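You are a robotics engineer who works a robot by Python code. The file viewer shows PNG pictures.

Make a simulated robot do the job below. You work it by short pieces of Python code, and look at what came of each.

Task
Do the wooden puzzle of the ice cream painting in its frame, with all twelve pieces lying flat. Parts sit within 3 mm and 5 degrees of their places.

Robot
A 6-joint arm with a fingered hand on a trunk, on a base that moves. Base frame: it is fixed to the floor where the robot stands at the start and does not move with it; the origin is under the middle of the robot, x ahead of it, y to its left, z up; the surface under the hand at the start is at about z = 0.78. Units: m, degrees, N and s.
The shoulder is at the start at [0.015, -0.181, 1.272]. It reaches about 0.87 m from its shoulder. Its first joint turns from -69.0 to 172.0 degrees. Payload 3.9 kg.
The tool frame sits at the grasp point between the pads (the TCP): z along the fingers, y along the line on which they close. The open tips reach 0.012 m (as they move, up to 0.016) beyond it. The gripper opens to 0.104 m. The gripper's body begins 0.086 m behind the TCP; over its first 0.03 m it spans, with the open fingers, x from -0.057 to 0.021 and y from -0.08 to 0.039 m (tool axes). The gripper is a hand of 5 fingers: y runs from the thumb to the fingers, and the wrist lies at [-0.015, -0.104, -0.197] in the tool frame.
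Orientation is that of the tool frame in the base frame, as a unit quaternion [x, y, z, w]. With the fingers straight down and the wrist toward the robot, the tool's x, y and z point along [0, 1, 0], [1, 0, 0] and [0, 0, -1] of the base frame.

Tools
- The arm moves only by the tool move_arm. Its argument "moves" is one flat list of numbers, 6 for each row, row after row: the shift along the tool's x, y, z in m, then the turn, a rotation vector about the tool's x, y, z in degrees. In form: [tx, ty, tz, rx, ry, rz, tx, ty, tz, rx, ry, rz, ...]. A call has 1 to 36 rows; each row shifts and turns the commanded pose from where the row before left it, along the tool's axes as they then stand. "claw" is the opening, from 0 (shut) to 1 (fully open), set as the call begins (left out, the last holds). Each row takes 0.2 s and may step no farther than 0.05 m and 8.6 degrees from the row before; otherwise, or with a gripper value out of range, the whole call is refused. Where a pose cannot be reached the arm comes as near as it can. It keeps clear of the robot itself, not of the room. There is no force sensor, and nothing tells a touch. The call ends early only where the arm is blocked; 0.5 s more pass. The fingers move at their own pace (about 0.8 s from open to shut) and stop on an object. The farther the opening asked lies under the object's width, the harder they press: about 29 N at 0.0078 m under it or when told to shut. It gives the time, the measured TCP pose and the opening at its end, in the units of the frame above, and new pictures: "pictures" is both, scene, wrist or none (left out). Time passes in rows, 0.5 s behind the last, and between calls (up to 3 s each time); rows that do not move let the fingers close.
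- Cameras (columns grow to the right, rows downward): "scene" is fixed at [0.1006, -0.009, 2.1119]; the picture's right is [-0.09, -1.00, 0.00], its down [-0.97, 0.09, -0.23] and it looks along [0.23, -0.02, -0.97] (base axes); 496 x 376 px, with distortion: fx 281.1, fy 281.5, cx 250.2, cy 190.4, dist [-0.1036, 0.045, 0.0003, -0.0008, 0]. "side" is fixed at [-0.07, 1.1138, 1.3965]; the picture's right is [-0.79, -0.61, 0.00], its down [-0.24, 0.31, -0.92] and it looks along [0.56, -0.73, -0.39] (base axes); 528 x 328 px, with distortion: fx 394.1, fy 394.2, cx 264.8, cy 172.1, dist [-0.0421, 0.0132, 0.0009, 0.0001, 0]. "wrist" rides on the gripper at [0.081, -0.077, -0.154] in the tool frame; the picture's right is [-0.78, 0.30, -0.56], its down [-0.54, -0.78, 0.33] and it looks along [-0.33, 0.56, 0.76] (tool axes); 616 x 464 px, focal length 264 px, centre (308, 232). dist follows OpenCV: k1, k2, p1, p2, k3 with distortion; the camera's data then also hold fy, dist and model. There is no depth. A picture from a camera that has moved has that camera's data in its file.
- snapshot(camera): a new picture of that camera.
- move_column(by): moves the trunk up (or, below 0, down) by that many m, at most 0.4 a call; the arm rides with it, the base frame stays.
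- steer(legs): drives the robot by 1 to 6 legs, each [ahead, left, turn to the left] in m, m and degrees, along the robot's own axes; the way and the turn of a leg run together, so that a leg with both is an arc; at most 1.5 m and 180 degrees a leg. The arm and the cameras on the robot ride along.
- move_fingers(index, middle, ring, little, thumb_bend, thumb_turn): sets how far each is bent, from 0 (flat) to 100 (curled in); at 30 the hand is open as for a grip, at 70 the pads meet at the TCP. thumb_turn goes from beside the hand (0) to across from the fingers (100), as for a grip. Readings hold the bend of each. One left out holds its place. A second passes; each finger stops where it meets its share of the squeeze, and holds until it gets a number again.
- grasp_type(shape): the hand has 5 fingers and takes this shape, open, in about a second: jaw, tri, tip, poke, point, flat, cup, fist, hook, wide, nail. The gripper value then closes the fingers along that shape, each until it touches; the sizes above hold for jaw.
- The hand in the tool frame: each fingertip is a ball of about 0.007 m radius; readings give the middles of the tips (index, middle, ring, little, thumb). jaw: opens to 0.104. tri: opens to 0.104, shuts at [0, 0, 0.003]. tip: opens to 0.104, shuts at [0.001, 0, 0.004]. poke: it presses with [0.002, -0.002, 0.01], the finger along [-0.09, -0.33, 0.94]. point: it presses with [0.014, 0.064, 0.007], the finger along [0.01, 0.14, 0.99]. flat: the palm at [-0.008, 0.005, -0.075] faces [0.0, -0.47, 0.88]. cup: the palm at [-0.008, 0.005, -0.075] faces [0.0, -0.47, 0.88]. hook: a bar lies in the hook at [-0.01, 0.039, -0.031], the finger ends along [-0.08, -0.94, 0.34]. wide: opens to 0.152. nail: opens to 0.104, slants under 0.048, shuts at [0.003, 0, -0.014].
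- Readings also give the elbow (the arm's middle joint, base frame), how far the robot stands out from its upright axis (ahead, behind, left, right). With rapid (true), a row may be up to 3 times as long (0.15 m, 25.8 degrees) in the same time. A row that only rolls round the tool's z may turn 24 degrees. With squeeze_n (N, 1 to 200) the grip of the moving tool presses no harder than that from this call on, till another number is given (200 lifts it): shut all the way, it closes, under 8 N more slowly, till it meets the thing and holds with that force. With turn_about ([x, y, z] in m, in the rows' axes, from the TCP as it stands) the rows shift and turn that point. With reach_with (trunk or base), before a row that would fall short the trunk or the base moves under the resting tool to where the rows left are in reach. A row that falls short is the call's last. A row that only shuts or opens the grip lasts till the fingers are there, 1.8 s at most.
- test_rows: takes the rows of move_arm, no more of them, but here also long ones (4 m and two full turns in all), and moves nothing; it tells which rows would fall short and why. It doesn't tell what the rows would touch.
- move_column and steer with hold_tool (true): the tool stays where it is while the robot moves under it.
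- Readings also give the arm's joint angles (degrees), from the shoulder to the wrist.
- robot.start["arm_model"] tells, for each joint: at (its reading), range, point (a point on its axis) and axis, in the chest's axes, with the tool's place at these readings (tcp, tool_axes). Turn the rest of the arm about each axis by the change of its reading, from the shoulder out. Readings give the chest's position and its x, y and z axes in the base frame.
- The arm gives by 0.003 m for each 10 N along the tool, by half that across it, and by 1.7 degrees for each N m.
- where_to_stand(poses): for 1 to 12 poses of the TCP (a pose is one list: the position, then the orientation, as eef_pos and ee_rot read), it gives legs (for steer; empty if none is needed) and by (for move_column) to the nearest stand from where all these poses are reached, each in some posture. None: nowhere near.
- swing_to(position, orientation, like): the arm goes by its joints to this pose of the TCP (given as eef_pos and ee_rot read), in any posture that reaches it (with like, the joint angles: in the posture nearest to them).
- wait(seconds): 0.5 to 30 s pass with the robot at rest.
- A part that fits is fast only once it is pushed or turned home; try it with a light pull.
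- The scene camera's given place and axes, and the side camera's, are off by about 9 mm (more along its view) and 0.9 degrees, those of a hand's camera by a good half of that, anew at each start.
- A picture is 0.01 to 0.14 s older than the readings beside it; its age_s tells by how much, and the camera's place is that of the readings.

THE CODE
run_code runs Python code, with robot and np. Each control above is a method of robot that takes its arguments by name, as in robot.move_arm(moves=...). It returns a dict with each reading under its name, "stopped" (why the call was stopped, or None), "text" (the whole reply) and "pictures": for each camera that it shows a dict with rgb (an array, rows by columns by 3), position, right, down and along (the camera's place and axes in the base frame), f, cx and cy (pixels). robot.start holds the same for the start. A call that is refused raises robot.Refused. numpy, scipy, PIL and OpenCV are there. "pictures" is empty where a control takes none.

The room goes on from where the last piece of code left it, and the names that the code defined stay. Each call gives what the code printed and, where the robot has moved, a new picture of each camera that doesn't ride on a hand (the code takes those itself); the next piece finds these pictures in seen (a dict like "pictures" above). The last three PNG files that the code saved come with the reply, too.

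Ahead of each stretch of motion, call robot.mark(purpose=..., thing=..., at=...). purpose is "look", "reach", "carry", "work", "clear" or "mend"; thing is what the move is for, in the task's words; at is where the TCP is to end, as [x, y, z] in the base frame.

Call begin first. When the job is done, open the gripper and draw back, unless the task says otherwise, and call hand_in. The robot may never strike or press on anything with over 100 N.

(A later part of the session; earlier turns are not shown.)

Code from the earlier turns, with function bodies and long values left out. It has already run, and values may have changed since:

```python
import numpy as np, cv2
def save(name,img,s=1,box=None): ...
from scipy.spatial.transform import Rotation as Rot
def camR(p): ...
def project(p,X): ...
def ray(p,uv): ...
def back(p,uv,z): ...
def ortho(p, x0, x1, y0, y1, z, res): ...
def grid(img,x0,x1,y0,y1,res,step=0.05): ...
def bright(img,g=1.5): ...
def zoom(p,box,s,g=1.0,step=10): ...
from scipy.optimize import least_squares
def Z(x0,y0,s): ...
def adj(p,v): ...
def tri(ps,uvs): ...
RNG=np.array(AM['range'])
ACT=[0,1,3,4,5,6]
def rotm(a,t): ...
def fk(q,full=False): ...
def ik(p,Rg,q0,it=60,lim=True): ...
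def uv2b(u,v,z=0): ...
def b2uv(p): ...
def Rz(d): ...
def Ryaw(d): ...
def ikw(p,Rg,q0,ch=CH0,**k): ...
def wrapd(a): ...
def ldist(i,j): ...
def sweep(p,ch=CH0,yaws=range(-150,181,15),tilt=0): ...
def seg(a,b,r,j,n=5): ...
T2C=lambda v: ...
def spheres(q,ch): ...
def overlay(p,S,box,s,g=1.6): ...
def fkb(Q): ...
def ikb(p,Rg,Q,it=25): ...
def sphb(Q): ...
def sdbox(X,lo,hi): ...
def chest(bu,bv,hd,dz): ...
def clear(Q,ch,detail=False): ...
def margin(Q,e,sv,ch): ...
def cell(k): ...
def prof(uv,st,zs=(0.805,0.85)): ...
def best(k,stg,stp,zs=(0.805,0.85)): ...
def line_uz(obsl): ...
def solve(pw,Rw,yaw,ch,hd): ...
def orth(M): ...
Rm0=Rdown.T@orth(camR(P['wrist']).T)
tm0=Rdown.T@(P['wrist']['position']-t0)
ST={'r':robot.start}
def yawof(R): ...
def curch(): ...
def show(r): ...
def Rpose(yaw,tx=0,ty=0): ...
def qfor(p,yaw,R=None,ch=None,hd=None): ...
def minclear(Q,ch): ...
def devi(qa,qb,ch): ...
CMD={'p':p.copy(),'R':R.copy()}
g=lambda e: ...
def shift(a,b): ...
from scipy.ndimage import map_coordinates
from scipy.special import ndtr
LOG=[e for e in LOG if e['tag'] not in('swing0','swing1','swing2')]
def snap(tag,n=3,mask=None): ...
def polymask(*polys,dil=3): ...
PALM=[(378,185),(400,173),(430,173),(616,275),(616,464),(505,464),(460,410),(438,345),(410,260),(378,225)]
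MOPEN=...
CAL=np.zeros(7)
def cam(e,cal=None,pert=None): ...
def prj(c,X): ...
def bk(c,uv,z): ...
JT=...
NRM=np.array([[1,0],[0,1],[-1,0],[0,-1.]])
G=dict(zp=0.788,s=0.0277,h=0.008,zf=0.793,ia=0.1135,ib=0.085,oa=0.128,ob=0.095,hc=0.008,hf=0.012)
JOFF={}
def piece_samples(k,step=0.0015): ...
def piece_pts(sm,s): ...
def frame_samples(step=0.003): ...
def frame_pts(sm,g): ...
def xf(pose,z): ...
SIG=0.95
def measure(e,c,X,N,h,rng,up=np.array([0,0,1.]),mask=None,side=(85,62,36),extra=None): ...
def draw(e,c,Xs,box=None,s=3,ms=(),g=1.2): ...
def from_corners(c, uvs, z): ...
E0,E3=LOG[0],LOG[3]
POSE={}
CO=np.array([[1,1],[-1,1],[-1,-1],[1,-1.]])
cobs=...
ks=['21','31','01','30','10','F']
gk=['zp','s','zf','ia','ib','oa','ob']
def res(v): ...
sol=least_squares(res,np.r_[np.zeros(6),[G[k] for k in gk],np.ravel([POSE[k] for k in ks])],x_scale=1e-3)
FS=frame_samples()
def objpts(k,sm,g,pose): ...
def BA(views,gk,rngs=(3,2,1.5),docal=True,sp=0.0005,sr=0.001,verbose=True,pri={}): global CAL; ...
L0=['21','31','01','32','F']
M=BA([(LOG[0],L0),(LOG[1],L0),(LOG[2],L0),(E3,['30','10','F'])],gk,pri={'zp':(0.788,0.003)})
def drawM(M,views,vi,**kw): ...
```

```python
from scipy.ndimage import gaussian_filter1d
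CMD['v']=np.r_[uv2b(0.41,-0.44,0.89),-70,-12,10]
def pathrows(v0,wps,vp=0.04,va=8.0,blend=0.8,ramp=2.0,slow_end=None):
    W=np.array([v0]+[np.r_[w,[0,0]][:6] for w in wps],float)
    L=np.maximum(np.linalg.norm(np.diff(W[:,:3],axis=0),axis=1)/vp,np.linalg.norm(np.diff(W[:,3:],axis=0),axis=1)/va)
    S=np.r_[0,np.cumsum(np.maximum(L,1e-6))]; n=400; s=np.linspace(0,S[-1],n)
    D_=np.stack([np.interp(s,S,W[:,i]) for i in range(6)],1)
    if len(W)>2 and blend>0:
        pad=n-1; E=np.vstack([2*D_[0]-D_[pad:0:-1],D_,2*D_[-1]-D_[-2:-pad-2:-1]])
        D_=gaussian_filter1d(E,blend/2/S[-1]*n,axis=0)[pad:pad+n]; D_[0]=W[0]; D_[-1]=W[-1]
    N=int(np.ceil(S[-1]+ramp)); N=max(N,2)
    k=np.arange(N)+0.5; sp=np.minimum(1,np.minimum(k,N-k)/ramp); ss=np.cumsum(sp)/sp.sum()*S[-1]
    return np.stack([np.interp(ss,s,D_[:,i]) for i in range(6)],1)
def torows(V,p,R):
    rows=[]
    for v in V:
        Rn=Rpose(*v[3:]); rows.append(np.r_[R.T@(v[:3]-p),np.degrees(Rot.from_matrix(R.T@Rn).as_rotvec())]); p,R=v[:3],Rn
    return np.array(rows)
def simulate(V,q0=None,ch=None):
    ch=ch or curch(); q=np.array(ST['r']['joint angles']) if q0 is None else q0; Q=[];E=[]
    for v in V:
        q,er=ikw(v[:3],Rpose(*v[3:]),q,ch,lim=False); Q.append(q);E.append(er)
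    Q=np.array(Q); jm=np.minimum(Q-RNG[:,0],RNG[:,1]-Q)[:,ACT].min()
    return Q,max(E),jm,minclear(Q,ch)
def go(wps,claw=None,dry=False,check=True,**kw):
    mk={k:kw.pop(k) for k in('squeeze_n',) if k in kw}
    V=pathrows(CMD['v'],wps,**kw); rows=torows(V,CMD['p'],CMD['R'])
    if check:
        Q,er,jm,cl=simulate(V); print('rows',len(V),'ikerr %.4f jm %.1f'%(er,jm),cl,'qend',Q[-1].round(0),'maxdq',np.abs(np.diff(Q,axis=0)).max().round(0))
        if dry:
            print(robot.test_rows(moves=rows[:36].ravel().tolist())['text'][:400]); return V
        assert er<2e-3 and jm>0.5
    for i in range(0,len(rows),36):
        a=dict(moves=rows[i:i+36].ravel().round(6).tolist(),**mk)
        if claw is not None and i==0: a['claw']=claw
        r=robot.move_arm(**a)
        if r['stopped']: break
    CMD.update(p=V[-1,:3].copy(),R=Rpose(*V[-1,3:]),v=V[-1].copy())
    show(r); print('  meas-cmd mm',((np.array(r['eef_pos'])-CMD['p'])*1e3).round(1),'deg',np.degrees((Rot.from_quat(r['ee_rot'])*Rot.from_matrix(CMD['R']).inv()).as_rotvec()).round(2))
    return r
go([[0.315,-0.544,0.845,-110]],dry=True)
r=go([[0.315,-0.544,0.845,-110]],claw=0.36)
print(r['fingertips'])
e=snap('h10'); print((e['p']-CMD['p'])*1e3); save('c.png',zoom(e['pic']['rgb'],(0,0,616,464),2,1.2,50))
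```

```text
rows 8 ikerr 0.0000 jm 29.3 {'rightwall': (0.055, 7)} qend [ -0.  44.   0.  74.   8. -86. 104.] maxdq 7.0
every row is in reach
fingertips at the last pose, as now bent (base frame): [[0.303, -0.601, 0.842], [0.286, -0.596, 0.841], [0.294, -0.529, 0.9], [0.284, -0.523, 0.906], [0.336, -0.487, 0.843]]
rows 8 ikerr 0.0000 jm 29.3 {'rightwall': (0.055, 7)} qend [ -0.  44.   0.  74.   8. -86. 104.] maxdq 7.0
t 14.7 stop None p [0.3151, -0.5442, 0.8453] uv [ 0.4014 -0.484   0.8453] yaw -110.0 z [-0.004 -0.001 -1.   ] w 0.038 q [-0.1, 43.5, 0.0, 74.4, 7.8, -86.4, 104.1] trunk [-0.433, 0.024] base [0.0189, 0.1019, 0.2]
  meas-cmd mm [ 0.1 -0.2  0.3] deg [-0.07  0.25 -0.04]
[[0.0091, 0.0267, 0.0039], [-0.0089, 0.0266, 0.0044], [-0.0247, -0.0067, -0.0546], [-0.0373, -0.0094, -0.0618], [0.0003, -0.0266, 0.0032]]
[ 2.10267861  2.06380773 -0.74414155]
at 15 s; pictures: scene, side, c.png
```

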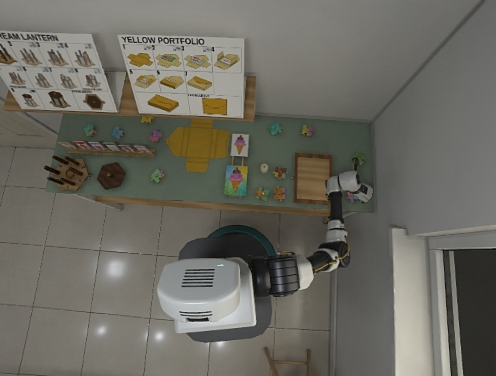

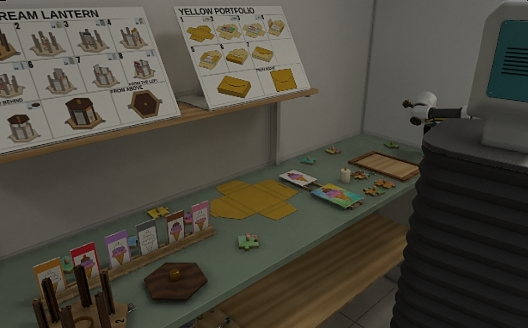

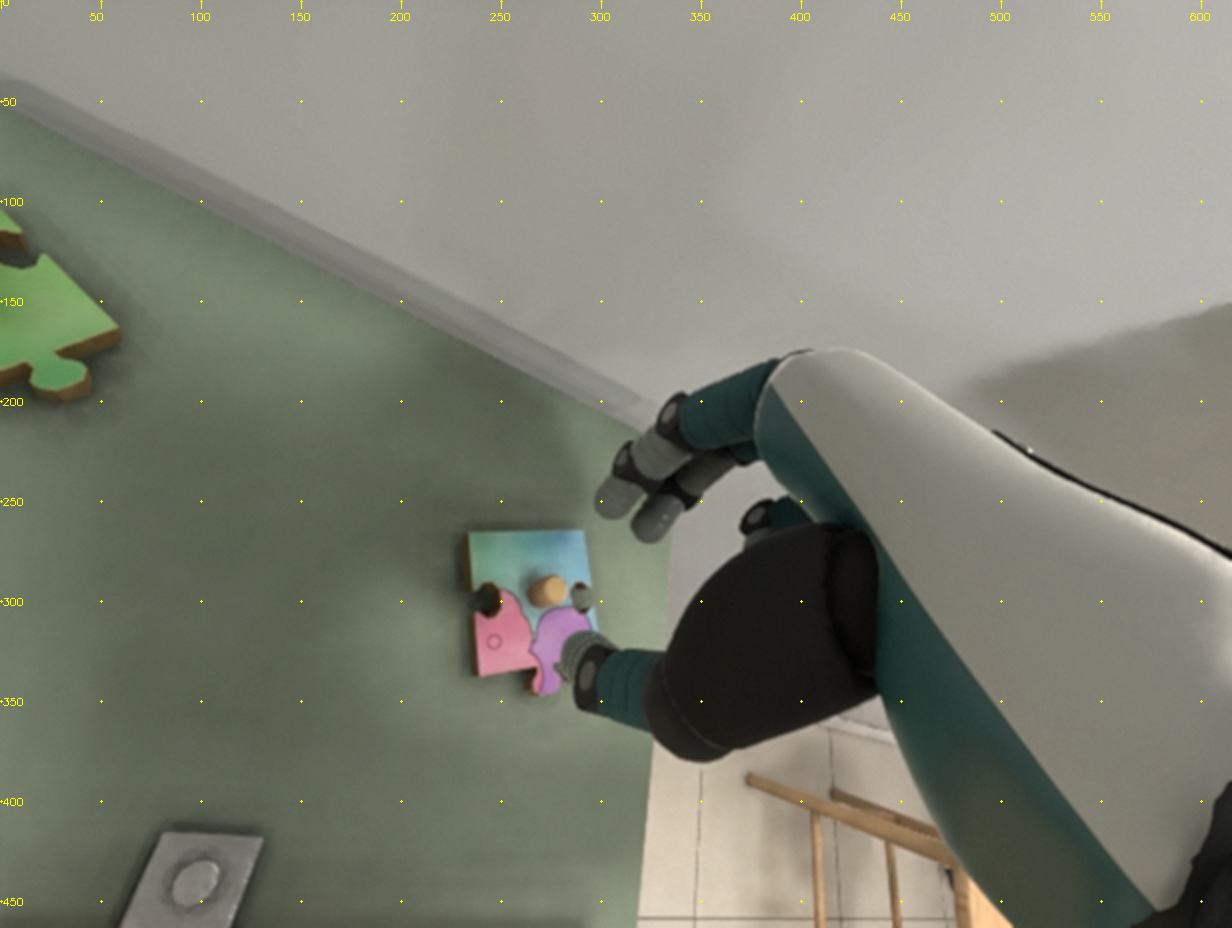

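```python
MHALF=polymask(PALM,[(390,176),(338,195),(326,215),(308,222),(296,250),(305,261),(315,258),(320,272),(334,270),(366,234),(378,230)],[(425,260),(385,248),(368,258),(370,274),(345,292),(328,326),(305,322),(295,314),(282,317),(279,335),(290,356),(323,366),(345,381),(370,376),(440,348)])
E4=LOG[4];E4['mask']=MHALF
def frame_pts(sm,g):
    i=sm[:,0].astype(int);o=sm[:,2]>0;N=NRM[i];T=np.c_[-N[:,1],N[:,0]]
    d=np.where(o,np.array([g['ot'],g['ob'],g['oa'],g['ob']])[i],np.where(i%2,g['ib'],g['ia']))
    return np.c_[N*d[:,None]+T*sm[:,1:2],np.zeros(len(sm))],np.c_[N*np.where(o,1,-1)[:,None],np.zeros(len(sm))]
def frame_samples(step=0.003):
    out=[]
    for o in(0,1):
        for i in range(4):
            L=[0.081,0.108][i%2]+(0.012 if o else 0)-0.004
            for t in np.arange(-L,L,step):
                if i==0 and not o and abs(t)<0.014: continue
                if i%2 and o and abs(t)<0.016: continue
                out.append((i,t,o))
    return np.array(out)
FS=frame_samples()
cobs2=cobs+[(E4,'10',[0,1,2],[(291.5,265),(234,265.5),(239.5,337.5)]),(E4,'30',[3],[(59.5,163.5)])]
gk=['zp','s','zf','ia','ib','oa','ob','ot']; G['ot']=0.128
def res(v):
    cal=np.r_[v[:6],0]; g=dict(zip(gk,v[6:14])); ps=dict(zip(ks,v[14:].reshape(-1,3))); r=[]
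    for e,k,idx,uv in cobs2:
        dm={'Fi':[g['ia'],g['ib']],'Fo':[g['oa'],g['ob']]}.get(k,[g['s'],g['s']]); R,t=xf(ps[k[0] if k[0]=='F' else k],g['zf'] if k[0]=='F' else g['zp'])
        X=np.c_[CO[idx]*dm,np.zeros(len(idx))]
        if k=='Fo': X[X[:,0]>0,0]=g['ot']
        r+=list((prj(cam(e,cal,np.zeros(6)),X@R.T+t)-uv).ravel()/0.7)
    r+=list(cal[:3]/0.005)+list(cal[3:6]/0.008)+[(g['zp']-0.788)/0.003,(g['zf']-g['zp']-0.004)/0.002]
    return np.array(r)
sol=least_squares(res,np.r_[np.zeros(6),[G[k] for k in gk],np.ravel([POSE[k] for k in ks])],x_scale=1e-3)
print(sol.x[:3]*1000,np.degrees(sol.x[3:6]),dict(zip(gk,sol.x[6:14].round(4).tolist())),np.abs(sol.fun).max(),np.std(sol.fun))
CAL[:6]=sol.x[:6]; G.update(zip(gk,sol.x[6:14])); POSE.update(zip(ks,sol.x[14:].reshape(-1,3)))
POSE['32']=from_corners(cam(E0),[(303,139.7),(305,119),(280,102),(274.5,123.5)],G['zp'])[0]
for e in LOG: e['pert']=np.zeros(6)
VIEWS=[(LOG[0],L0),(LOG[1],L0),(LOG[2],L0),(E3,['30','10','F']),(E4,['30','10'])]
M=BA(VIEWS,gk,pri={'zp':(0.788,0.003),'zf':(0.793,0.003)},sp=0.0007)
def tipsov(e,box=(270,200,370,350),s=8):
    c=cam(e); im=zoom(e['im'].clip(0,255).astype(np.uint8),box,s,1.6)
    for t in e['tips'][[0,1,4]]:
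        X=e['p']+e['pert'][:3]+Rot.from_rotvec(e['pert'][3:]).as_matrix()@e['R']@t; u=prj(c,X); rr=0.007/((X-c[0])@c[1])[2]*c[2]
        cv2.circle(im,(int((u[0]-box[0]+.5)*s),int((u[1]-box[1]+.5)*s)),int(rr*s),(255,0,0),1)
    return im
save('a.png',np.hstack([tipsov(E4,(270,200,370,420),5),tipsov(E3,(250,200,350,420),5)])); save('b.png',drawM(M,LOG,0,s=4)); save('c.png',drawM(M,LOG,4,s=5))
```

```text
[-0.22035736  7.83543262  6.45633522] [-0.49979161 -0.08753743 -0.17417257] {'zp': 0.7893, 's': 0.0268, 'zf': 0.7942, 'ia': 0.1084, 'ib': 0.0816, 'oa': 0.1279, 'ob': 0.0952, 'ot': 0.1285} 1.666901674485075 0.6266501710919682
cal [-1.26  8.37 10.52] [-0.607 -0.343  0.32 ] 0.0004 +- [1.34 1.67 2.44]
{'zp': '788.19+-2.03', 's': '26.82+-0.20', 'zf': '794.21+-2.33', 'ia': '106.74+-0.82', 'ib': '81.49+-0.62', 'oa': '129.39+-0.99', 'ob': '94.69+-0.73', 'ot': '125.89+-0.99'}
start [0.39 0.3  0.36] [ 0.018 -0.03   0.057]
held [-0.42 -0.4   0.29] [ 0.002  0.037 -0.017]
tri [0.   0.04 0.05] [-0.034  0.025  0.01 ]
swing [ 0.53  0.24 -0.74] [ 0.006 -0.061 -0.092]
h10 [-0.5  -0.19 -0.03] [0.004 0.031 0.042]
[('start', '21', 68, 0.15), ('start', '31', 84, 0.14), ('start', '01', 64, 0.12), ('start', '32', 100, 0.12), ('start', 'F', 290, 0.13), ('held', '21', 68, 0.14), ('held', '31', 84, 0.13), ('held', '01', 64, 0.12), ('held', '32', 100, 0.07), ('held', 'F', 288, 0.13), ('tri', '21', 68, 0.13), ('tri', '31', 84, 0.12), ('tri', '01', 64, 0.1), ('tri', '32', 100, 0.11), ('tri', 'F', 289, 0.15), ('swing', '30', 98, 0.07), ('swing', '10', 69, 0.07), ('swing', 'F', 154, 0.06), ('h10', '30', 18, 0.05), ('h10', '10', 68, 0.05)]
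{'01': ([0.4716, -0.1963], 166.35), '10': ([0.317, -0.5455], -168.85), '21': ([0.3644, -0.1763], -92.04), '30': ([0.505, -0.6078], -127.73), '31': ([0.371, -0.0972], 64.61), '32': ([0.7062, -0.1985], -165.29), 'F': ([0.4256, -0.3566], -9.48)}
at 15 s; pictures: a.png, b.png, c.png
```

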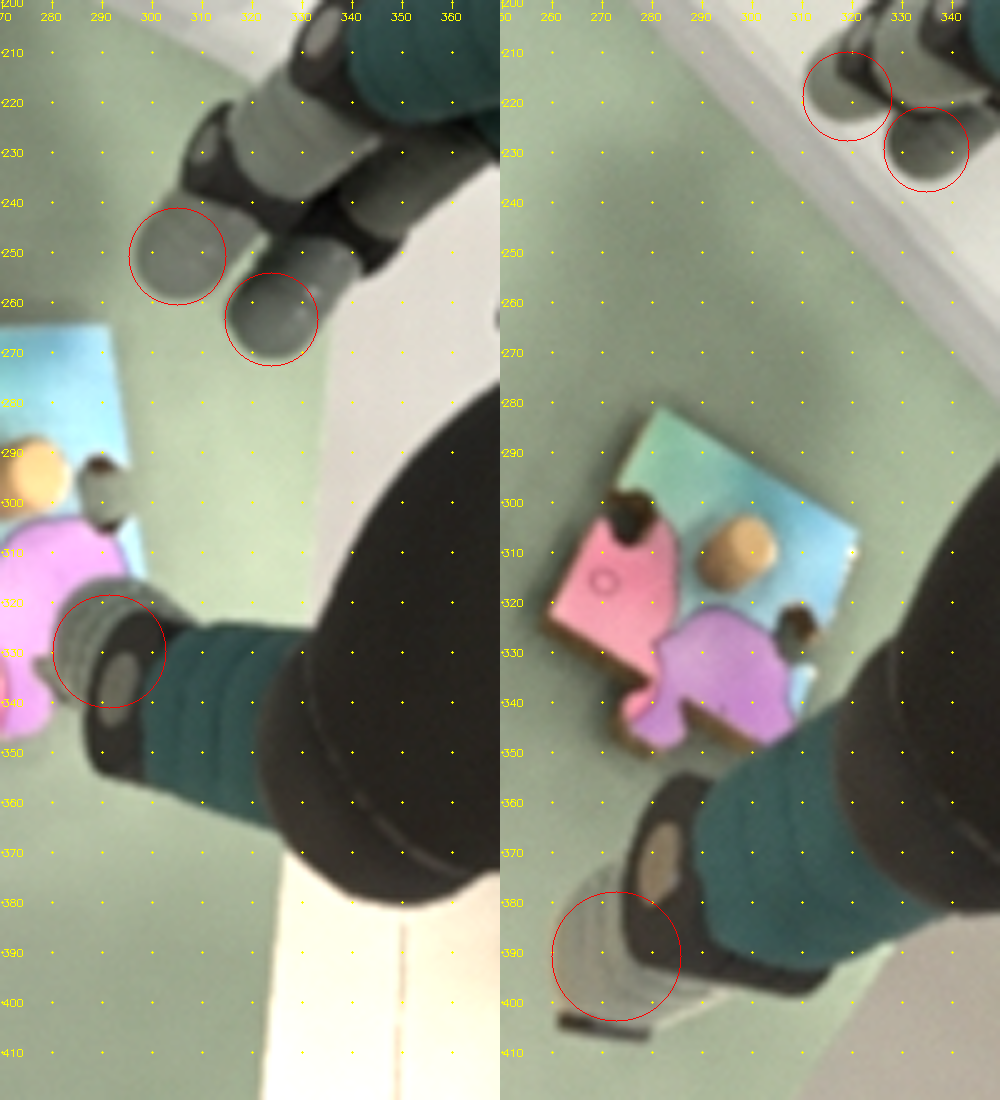

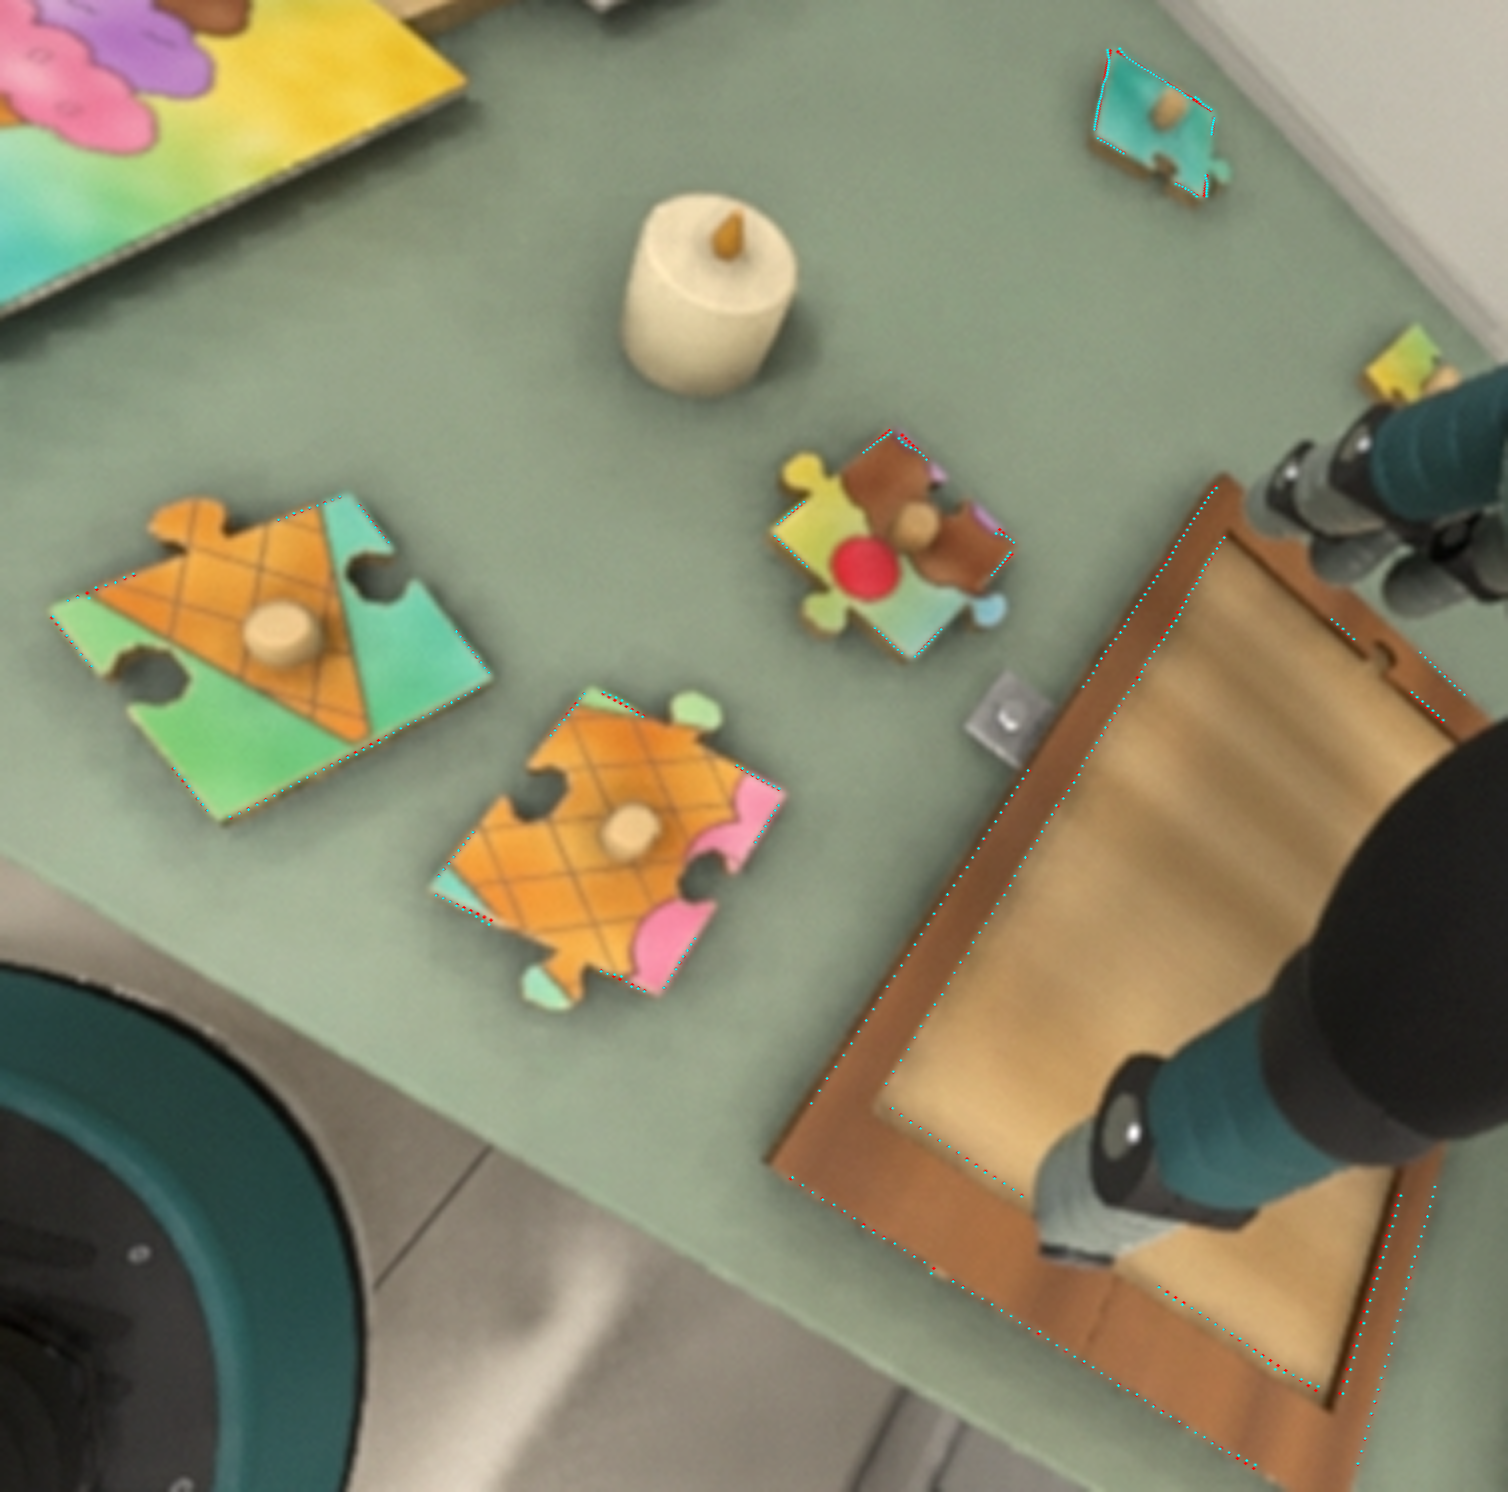

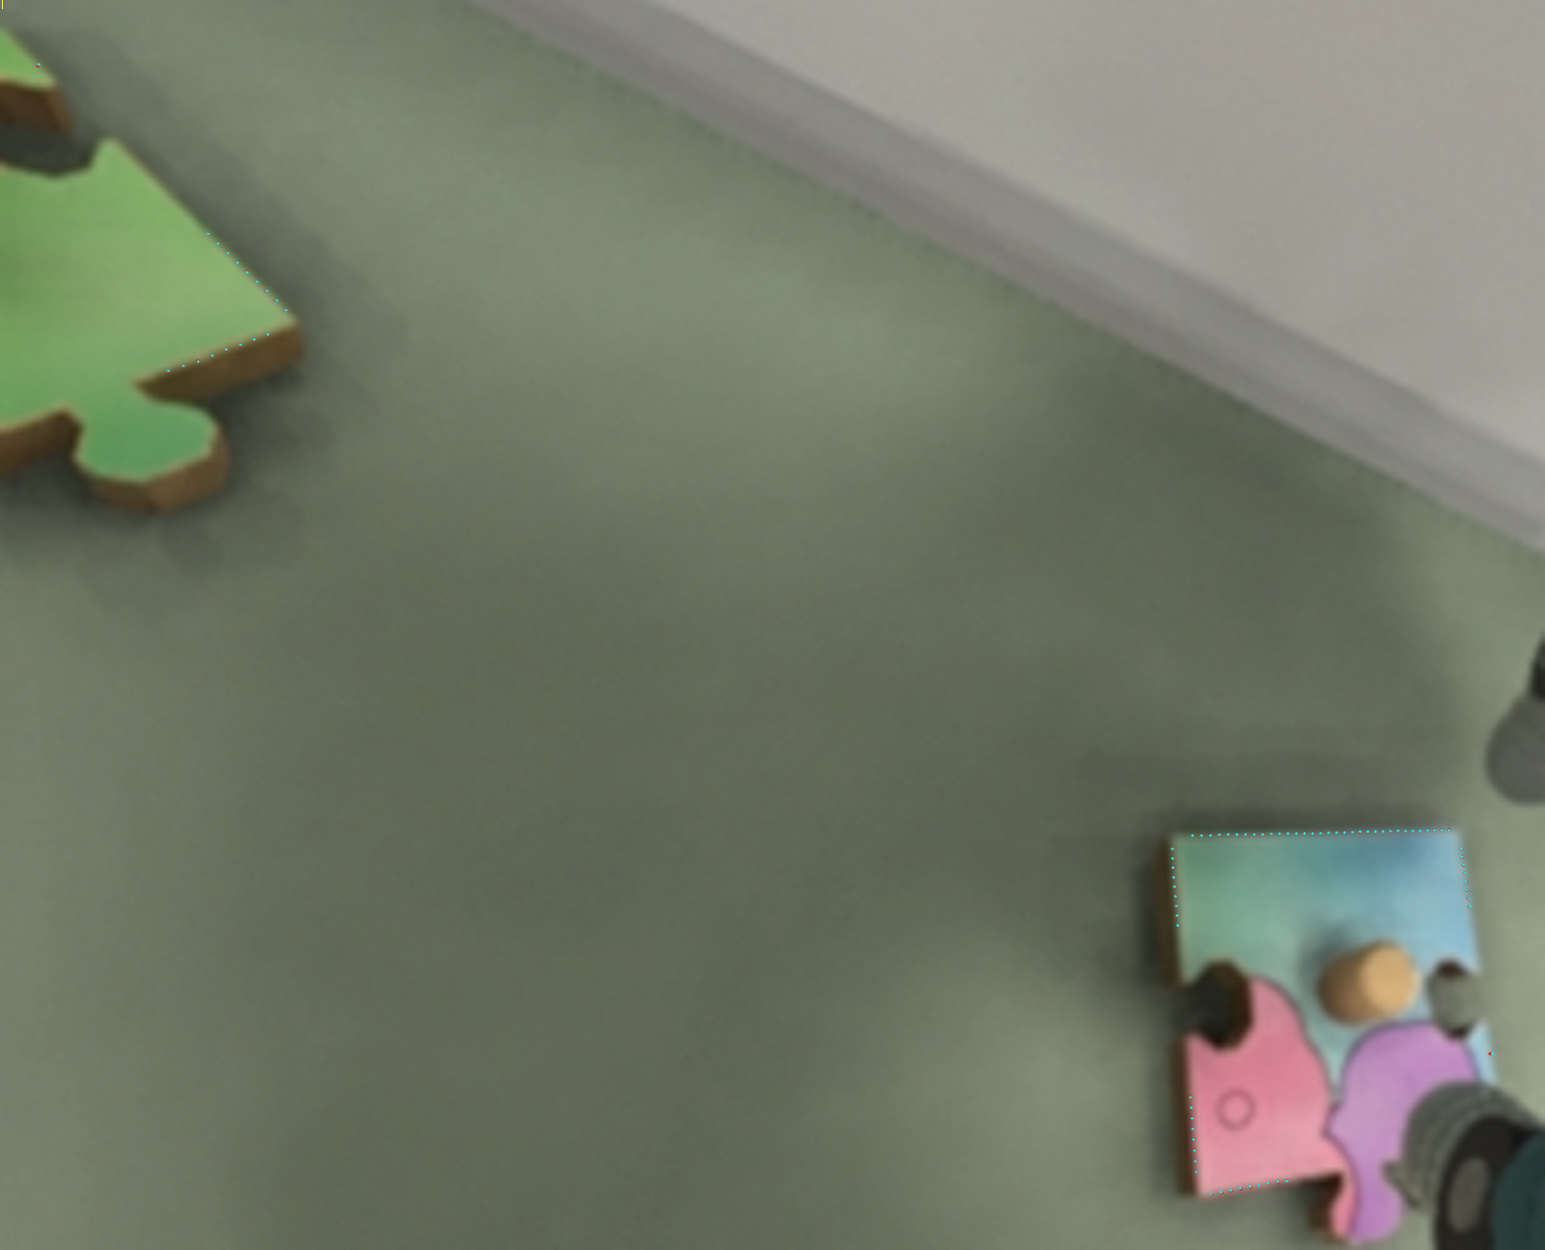

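```python
def ring(ctr,r,z,n=24):
    a=np.linspace(0,2*np.pi,n,endpoint=False); return np.c_[ctr[0]+r*np.cos(a),ctr[1]+r*np.sin(a),np.full(n,z)]
def sq(k,z,n=12):
    sm=np.array([(i,t) for i in range(4) for t in np.linspace(-G['s'],G['s'],n)]); R,t=xf(POSE[k],z); return piece_pts(sm,G['s'])[0]@R.T+t
def knobview(e,k,hk,rk,h,s=10,half=42):
    c=cam(e);u=prj(c,np.r_[POSE[k][:2],G['zp']]).astype(int); box=(max(0,u[0]-half),u[1]-half,max(0,u[0]-half)+2*half,u[1]+half)
    return draw(e,c,[ring(POSE[k],rk,G['zp']),ring(POSE[k],rk,G['zp']+hk),sq(k,G['zp']-h)],box,s,g=1.4)
save('a.png',np.vstack([np.hstack([knobview(E4,'10',0.016,0.006,0.007,8),knobview(E3,'10',0.016,0.006,0.007,8)]),np.hstack([knobview(E3,'30',0.016,0.006,0.007,8),knobview(E0,'32',0.016,0.006,0.007,8)])]))
save('b.png',np.hstack([draw(E0,cam(E0),[objpts('F',FS,G,POSE['F'])[0]],(295,200,385,290),9,g=1.5),draw(E3,cam(E3),[objpts('F',FS,G,POSE['F'])[0]],(0,190,90,280),9,g=1.5)]))
```

```text
at 15 s; pictures: a.png, b.png
```

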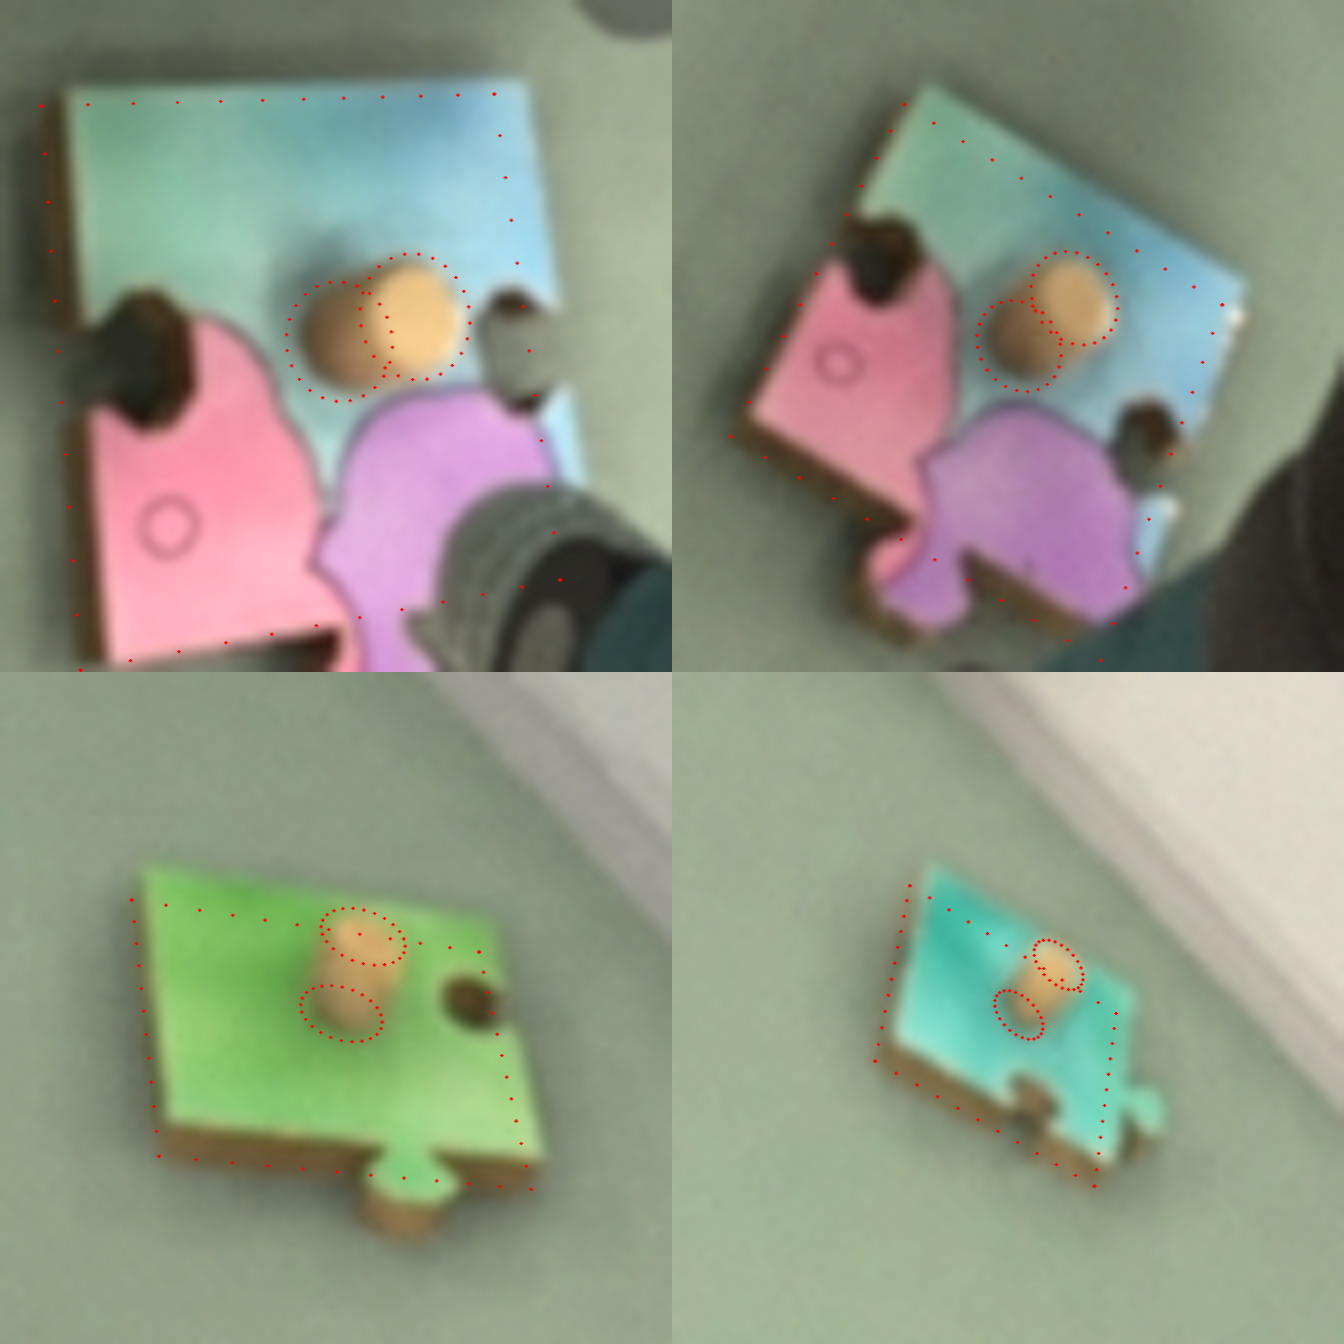

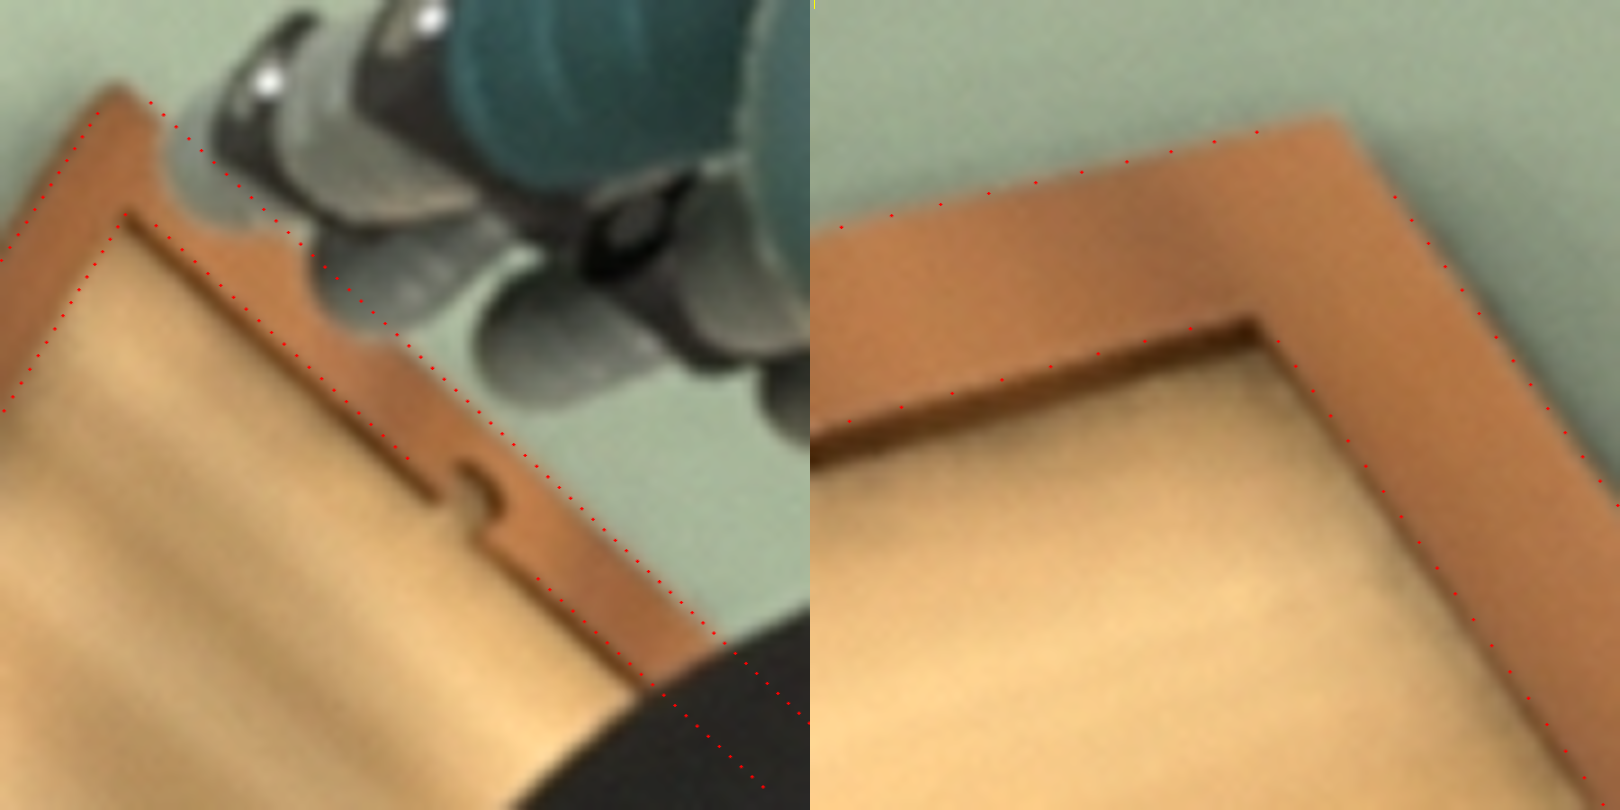

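```python
TIPOBS=[(E4['tips'][0],(305.5,250)),(E4['tips'][1],(324.3,262.2)),(E3['tips'][0],(319.5,215.5)),(E3['tips'][1],(335,227.3))]
def camtool(cal): return tm0+cal[:3],Rot.from_rotvec(cal[3:6]).as_matrix()@Rm0,264.5*(1+cal[6])
def BA(views,gk,rngs=(3,2,1.5),docal=True,sp=0.0007,sr=0.0015,verbose=True,pri={},fixed=()):
    global CAL
    ks=sorted({k for e,l in views for k in l}-set(fixed))
    for rng in rngs:
        M=[]
        for vi,(e,l) in enumerate(views):
            for k in l:
                sm=FS if k=='F' else piece_samples(k[:2]); X,N,h=objpts(k,sm,G,POSE[k]); m=measure(e,cam(e),X,N,h,rng,mask=e.get('maskF') if k=='F' else None,side=(70,42,20) if k=='F' else (85,62,36),extra=visible(e,k,sm,X))
                if m['ok'].sum(): M.append((vi,k,sm[m['ok']],m))
        n1=7+len(gk); n2=n1+3*len(ks)
        def res(v,split=False):
            cal=v[:7]; g=dict(G); g.update(zip(gk,v[7:n1])); ps=dict(POSE); ps.update(zip(ks,v[n1:n2].reshape(-1,3))); pe=v[n2:].reshape(-1,6); r=[]
            cs=[cam(e,cal,pe[i]) for i,(e,l) in enumerate(views)]
            for vi,k,sm,m in M:
                d=((prj(cs[vi],objpts(k,sm,g,ps[k])[0])-m['u'])*m['n']).sum(1); r.append(d if split else d*m['wt']*0.6)
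            if split: return r
            r+=[cal[:3]/0.006,cal[3:6]/0.009,[cal[6]/0.001]]+[(prj(camtool(cal),t)-np.array(uv))/1.5 for t,uv in TIPOBS] if docal else [(cal-CAL)/1e-6]
            r+=[(pe/np.array([sp]*3+[sr]*3)).ravel(),[(g[k]-m_)/s_ for k,(m_,s_) in pri.items()]]
            return np.concatenate(r)
        nd=sum(len(m[2]) for m in M)
        def rr(v):
            r=res(v); x=r[:nd]; r[:nd]=np.sign(x)*np.sqrt(np.log1p(x*x)); return r
        v0=np.r_[CAL,[G[k] for k in gk],np.ravel([POSE[k] for k in ks]),np.ravel([e['pert'] for e,l in views])]
        sol=least_squares(rr,v0,x_scale=1e-3,max_nfev=20); v=sol.x
        CAL=v[:7].copy(); G.update(zip(gk,v[7:n1])); POSE.update(zip(ks,v[n1:n2].reshape(-1,3).copy()))
        for (e,l),pe in zip(views,v[n2:].reshape(-1,6)): e['pert']=pe.copy()
    sd=np.sqrt(np.diag(np.linalg.pinv(sol.jac.T@sol.jac)))
    if verbose:
        if docal: print('cal',(CAL[:3]*1e3).round(2),np.degrees(CAL[3:6]).round(3),CAL[6].round(4),'+-',(sd[:3]*1e3).round(2))
        print({k:'%.2f+-%.2f'%(G[k]*1e3,s*1e3) for k,s in zip(gk,sd[7:n1])})
        for e,l in views[-8:]: print(e['tag'],(e['pert'][:3]*1e3).round(2),np.degrees(e['pert'][3:]).round(3),'true-cmd',((e['p']+e['pert'][:3]-e['cmd']['p'])*1e3).round(2) if 'cmd' in e else '')
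        print([(views[vi][0]['tag'],k,len(d),round(float(np.median(np.abs(d))),2)) for (vi,k,sm,m),d in zip(M,res(v,True))][-10:])
        print({k:(POSE[k][:2].round(4).tolist(),round(float(np.degrees(POSE[k][2])),2)) for k in ks})
    return M
def visible(e,k,sm,X): return None
G['hc']=0.0048;G['h']=0.0075
PRI={'zp':(0.788,0.003),'zf':(0.793,0.004)}
M=BA(VIEWS,gk,pri=PRI)
print([ (prj(camtool(CAL),t)-uv).round(1) for t,uv in TIPOBS])
```

```text
cal [-2.86  7.05 11.13] [-0.612 -0.166  0.028] 0.0002 +- [0.65 1.16 1.29]
{'zp': '787.38+-1.48', 's': '26.85+-0.17', 'zf': '793.98+-2.25', 'ia': '105.72+-0.53', 'ib': '80.75+-0.40', 'oa': '128.41+-0.65', 'ob': '94.17+-0.48', 'ot': '125.60+-0.66'}
start [0.42 0.26 0.31] [ 0.022 -0.025  0.059] true-cmd 
held [-0.37 -0.44  0.21] [ 0.004  0.042 -0.014] true-cmd 
tri [ 0.05  0.03 -0.03] [-0.038  0.027  0.014] true-cmd 
swing [ 0.46  0.57 -0.6 ] [ 0.012 -0.09  -0.094] true-cmd 
h10 [-0.55 -0.43  0.11] [-0.001  0.067  0.049] true-cmd [ 1.55  1.64 -0.63]
[('tri', '21', 68, 0.11), ('tri', '31', 84, 0.12), ('tri', '01', 64, 0.09), ('tri', '32', 100, 0.09), ('tri', 'F', 290, 0.12), ('swing', '30', 98, 0.09), ('swing', '10', 69, 0.06), ('swing', 'F', 154, 0.05), ('h10', '30', 19, 0.07), ('h10', '10', 68, 0.05)]
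{'01': ([0.4705, -0.1962], 166.58), '10': ([0.3166, -0.5447], -168.58), '21': ([0.3632, -0.1767], -91.76), '30': ([0.5051, -0.6063], -127.53), '31': ([0.3694, -0.0975], 64.9), '32': ([0.7051, -0.1972], -165.06), 'F': ([0.4244, -0.3558], -9.19)}
[array([-0.2, -1.2]), array([-0.3, -0.5]), array([-0.1,  1.6]), array([0.2, 0.6])]
at 15 s; pictures: none, as the robot has not moved
```

```python
for e in LOG: print(e['tag'],(e['R'].T@(e['pc']-e['pe'])*1e3).round(1),np.degrees(Rot.from_matrix(Rot.from_quat(e['quat']).as_matrix().T@e['R']).as_rotvec()).round(2))
old=tm0.copy(); tm0=np.array([0.081,-0.0768,-0.154])
for e in LOG: e['p']=e['pc']-e['R']@tm0
M=BA(VIEWS,gk,pri=PRI,rngs=(1.5,))
def truep(e): return e['p']+e['pert'][:3]
def trueR(e): return Rot.from_rotvec(e['pert'][3:]).as_matrix()@e['R']
off=truep(E4)-CMD['p']; print('off',off*1e3)
tgt=np.r_[POSE['10'][:2],G['zp']+0.0148]-Ryaw(-110)@np.array([0,0.001,0])-off*0.7
print(tgt)
r=go([[*tgt,-110]],vp=0.015)
e=snap('g10',mask=MHALF); print((e['p']-CMD['p'])*1e3)
POSE['10g']=POSE['10'].copy()
VIEWS.append((e,['10']))
M=BA(VIEWS,gk,pri=PRI,rngs=(3,1.5))
print('knob in tool',(trueR(e).T@(np.r_[POSE['10'][:2],G['zp']]-truep(e))*1e3).round(1))
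save('c.png',np.hstack([tipsov(e,(250,220,370,360),7),drawM(M,LOG,5,box=(250,220,370,360),s=7)]))
```

```text
start [  80.5  -75.8 -153.8] [0. 0. 0.]
held [  81.9  -76.  -153.2] [-0.06 -0.03 -0.04]
tri [  80.8  -76.3 -153.3] [-0.06  0.11 -0.02]
swing [  82.9  -77.  -154.4] [ 0.04 -0.01 -0.18]
h10 [  81.6  -78.6 -152.8] [ 0.01  0.02 -0.  ]
cal [-2.74  7.47 10.49] [-0.609 -0.171  0.098] 0.0002 +- [0.65 1.16 1.3 ]
{'zp': '787.81+-1.48', 's': '26.87+-0.17', 'zf': '794.29+-2.26', 'ia': '105.86+-0.54', 'ib': '80.86+-0.40', 'oa': '128.57+-0.65', 'ob': '94.30+-0.48', 'ot': '125.75+-0.66'}
start [0.41 0.27 0.33] [ 0.022 -0.026  0.058] true-cmd 
held [-0.38 -0.43  0.23] [ 0.004  0.042 -0.014] true-cmd 
tri [ 0.04  0.03 -0.01] [-0.038  0.027  0.014] true-cmd 
swing [ 0.44  0.54 -0.63] [ 0.01  -0.089 -0.097] true-cmd 
h10 [-0.51 -0.41  0.07] [-0.001  0.064  0.049] true-cmd [ 0.78  0.89 -0.87]
[('tri', '21', 68, 0.1), ('tri', '31', 84, 0.12), ('tri', '01', 64, 0.09), ('tri', '32', 100, 0.09), ('tri', 'F', 290, 0.12), ('swing', '30', 98, 0.09), ('swing', '10', 69, 0.05), ('swing', 'F', 155, 0.05), ('h10', '30', 19, 0.07), ('h10', '10', 68, 0.05)]
{'01': ([0.471, -0.1963], 166.51), '10': ([0.3165, -0.545], -168.65), '21': ([0.3636, -0.1767], -91.83), '30': ([0.5051, -0.6069], -127.61), '31': ([0.37, -0.0974], 64.83), '32': ([0.7058, -0.1976], -165.12), 'F': ([0.4247, -0.3561], -9.26)}
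off [ 0.78276828  0.88758044 -0.87367861]
[ 0.31626707 -0.54466856  0.80322031]
rows 5 ikerr 0.0000 jm 30.0 {'rightwall': (0.054, 4)} qend [  5.  39.   0.  63.   2. -78. 102.] maxdq 3.0
t 16.1 stop None p [0.3172, -0.5444, 0.8026] uv [ 0.4035 -0.4839  0.8026] yaw -109.9 z [-0.004 -0.001 -1.   ] w 0.038 q [4.2, 38.4, 0.0, 63.9, 2.1, -79.3, 102.6] trunk [-0.433, 0.024] base [0.0189, 0.1019, 0.2]
  meas-cmd mm [ 0.9  0.3 -0.6] deg [-0.07  0.25  0.08]
[ 2.06402846  0.4159967  -0.76398405]
cal [-3.    7.75 10.88] [-0.608 -0.16   0.112] 0.0001 +- [0.62 1.1  1.19]
{'zp': '787.83+-1.25', 's': '26.83+-0.13', 'zf': '793.46+-2.10', 'ia': '105.99+-0.51', 'ib': '80.96+-0.38', 'oa': '128.76+-0.62', 'ob': '94.44+-0.46', 'ot': '125.95+-0.63'}
start [0.39 0.25 0.35] [ 0.021 -0.025  0.061] true-cmd 
held [-0.4  -0.45  0.26] [ 0.002  0.043 -0.013] true-cmd 
tri [0.01 0.01 0.02] [-0.041  0.027  0.015] true-cmd 
swing [ 0.55  0.42 -0.55] [ 0.004 -0.084 -0.095] true-cmd 
h10 [-0.23 -0.59  0.22] [-0.004  0.06   0.06 ] true-cmd [ 1.06  0.7  -0.72]
g10 [-0.32  0.36 -0.31] [ 0.002 -0.009 -0.022] true-cmd [ 1.75  0.77 -1.08]
[('tri', '31', 84, 0.12), ('tri', '01', 64, 0.09), ('tri', '32', 100, 0.09), ('tri', 'F', 289, 0.12), ('swing', '30', 98, 0.09), ('swing', '10', 69, 0.05), ('swing', 'F', 154, 0.06), ('h10', '30', 19, 0.07), ('h10', '10', 68, 0.05), ('g10', '10', 39, 0.1)]
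{'01': ([0.471, -0.1965], 166.49), '10': ([0.3166, -0.5453], -168.63), '21': ([0.3638, -0.1769], -91.84), '30': ([0.505, -0.6072], -127.61), '31': ([0.3702, -0.0978], 64.82), '32': ([0.7055, -0.1979], -165.14), 'F': ([0.4251, -0.3566], -9.26)}
knob in tool [-0.8  1.7 14.3]
at 16 s; pictures: scene, side, c.png
```

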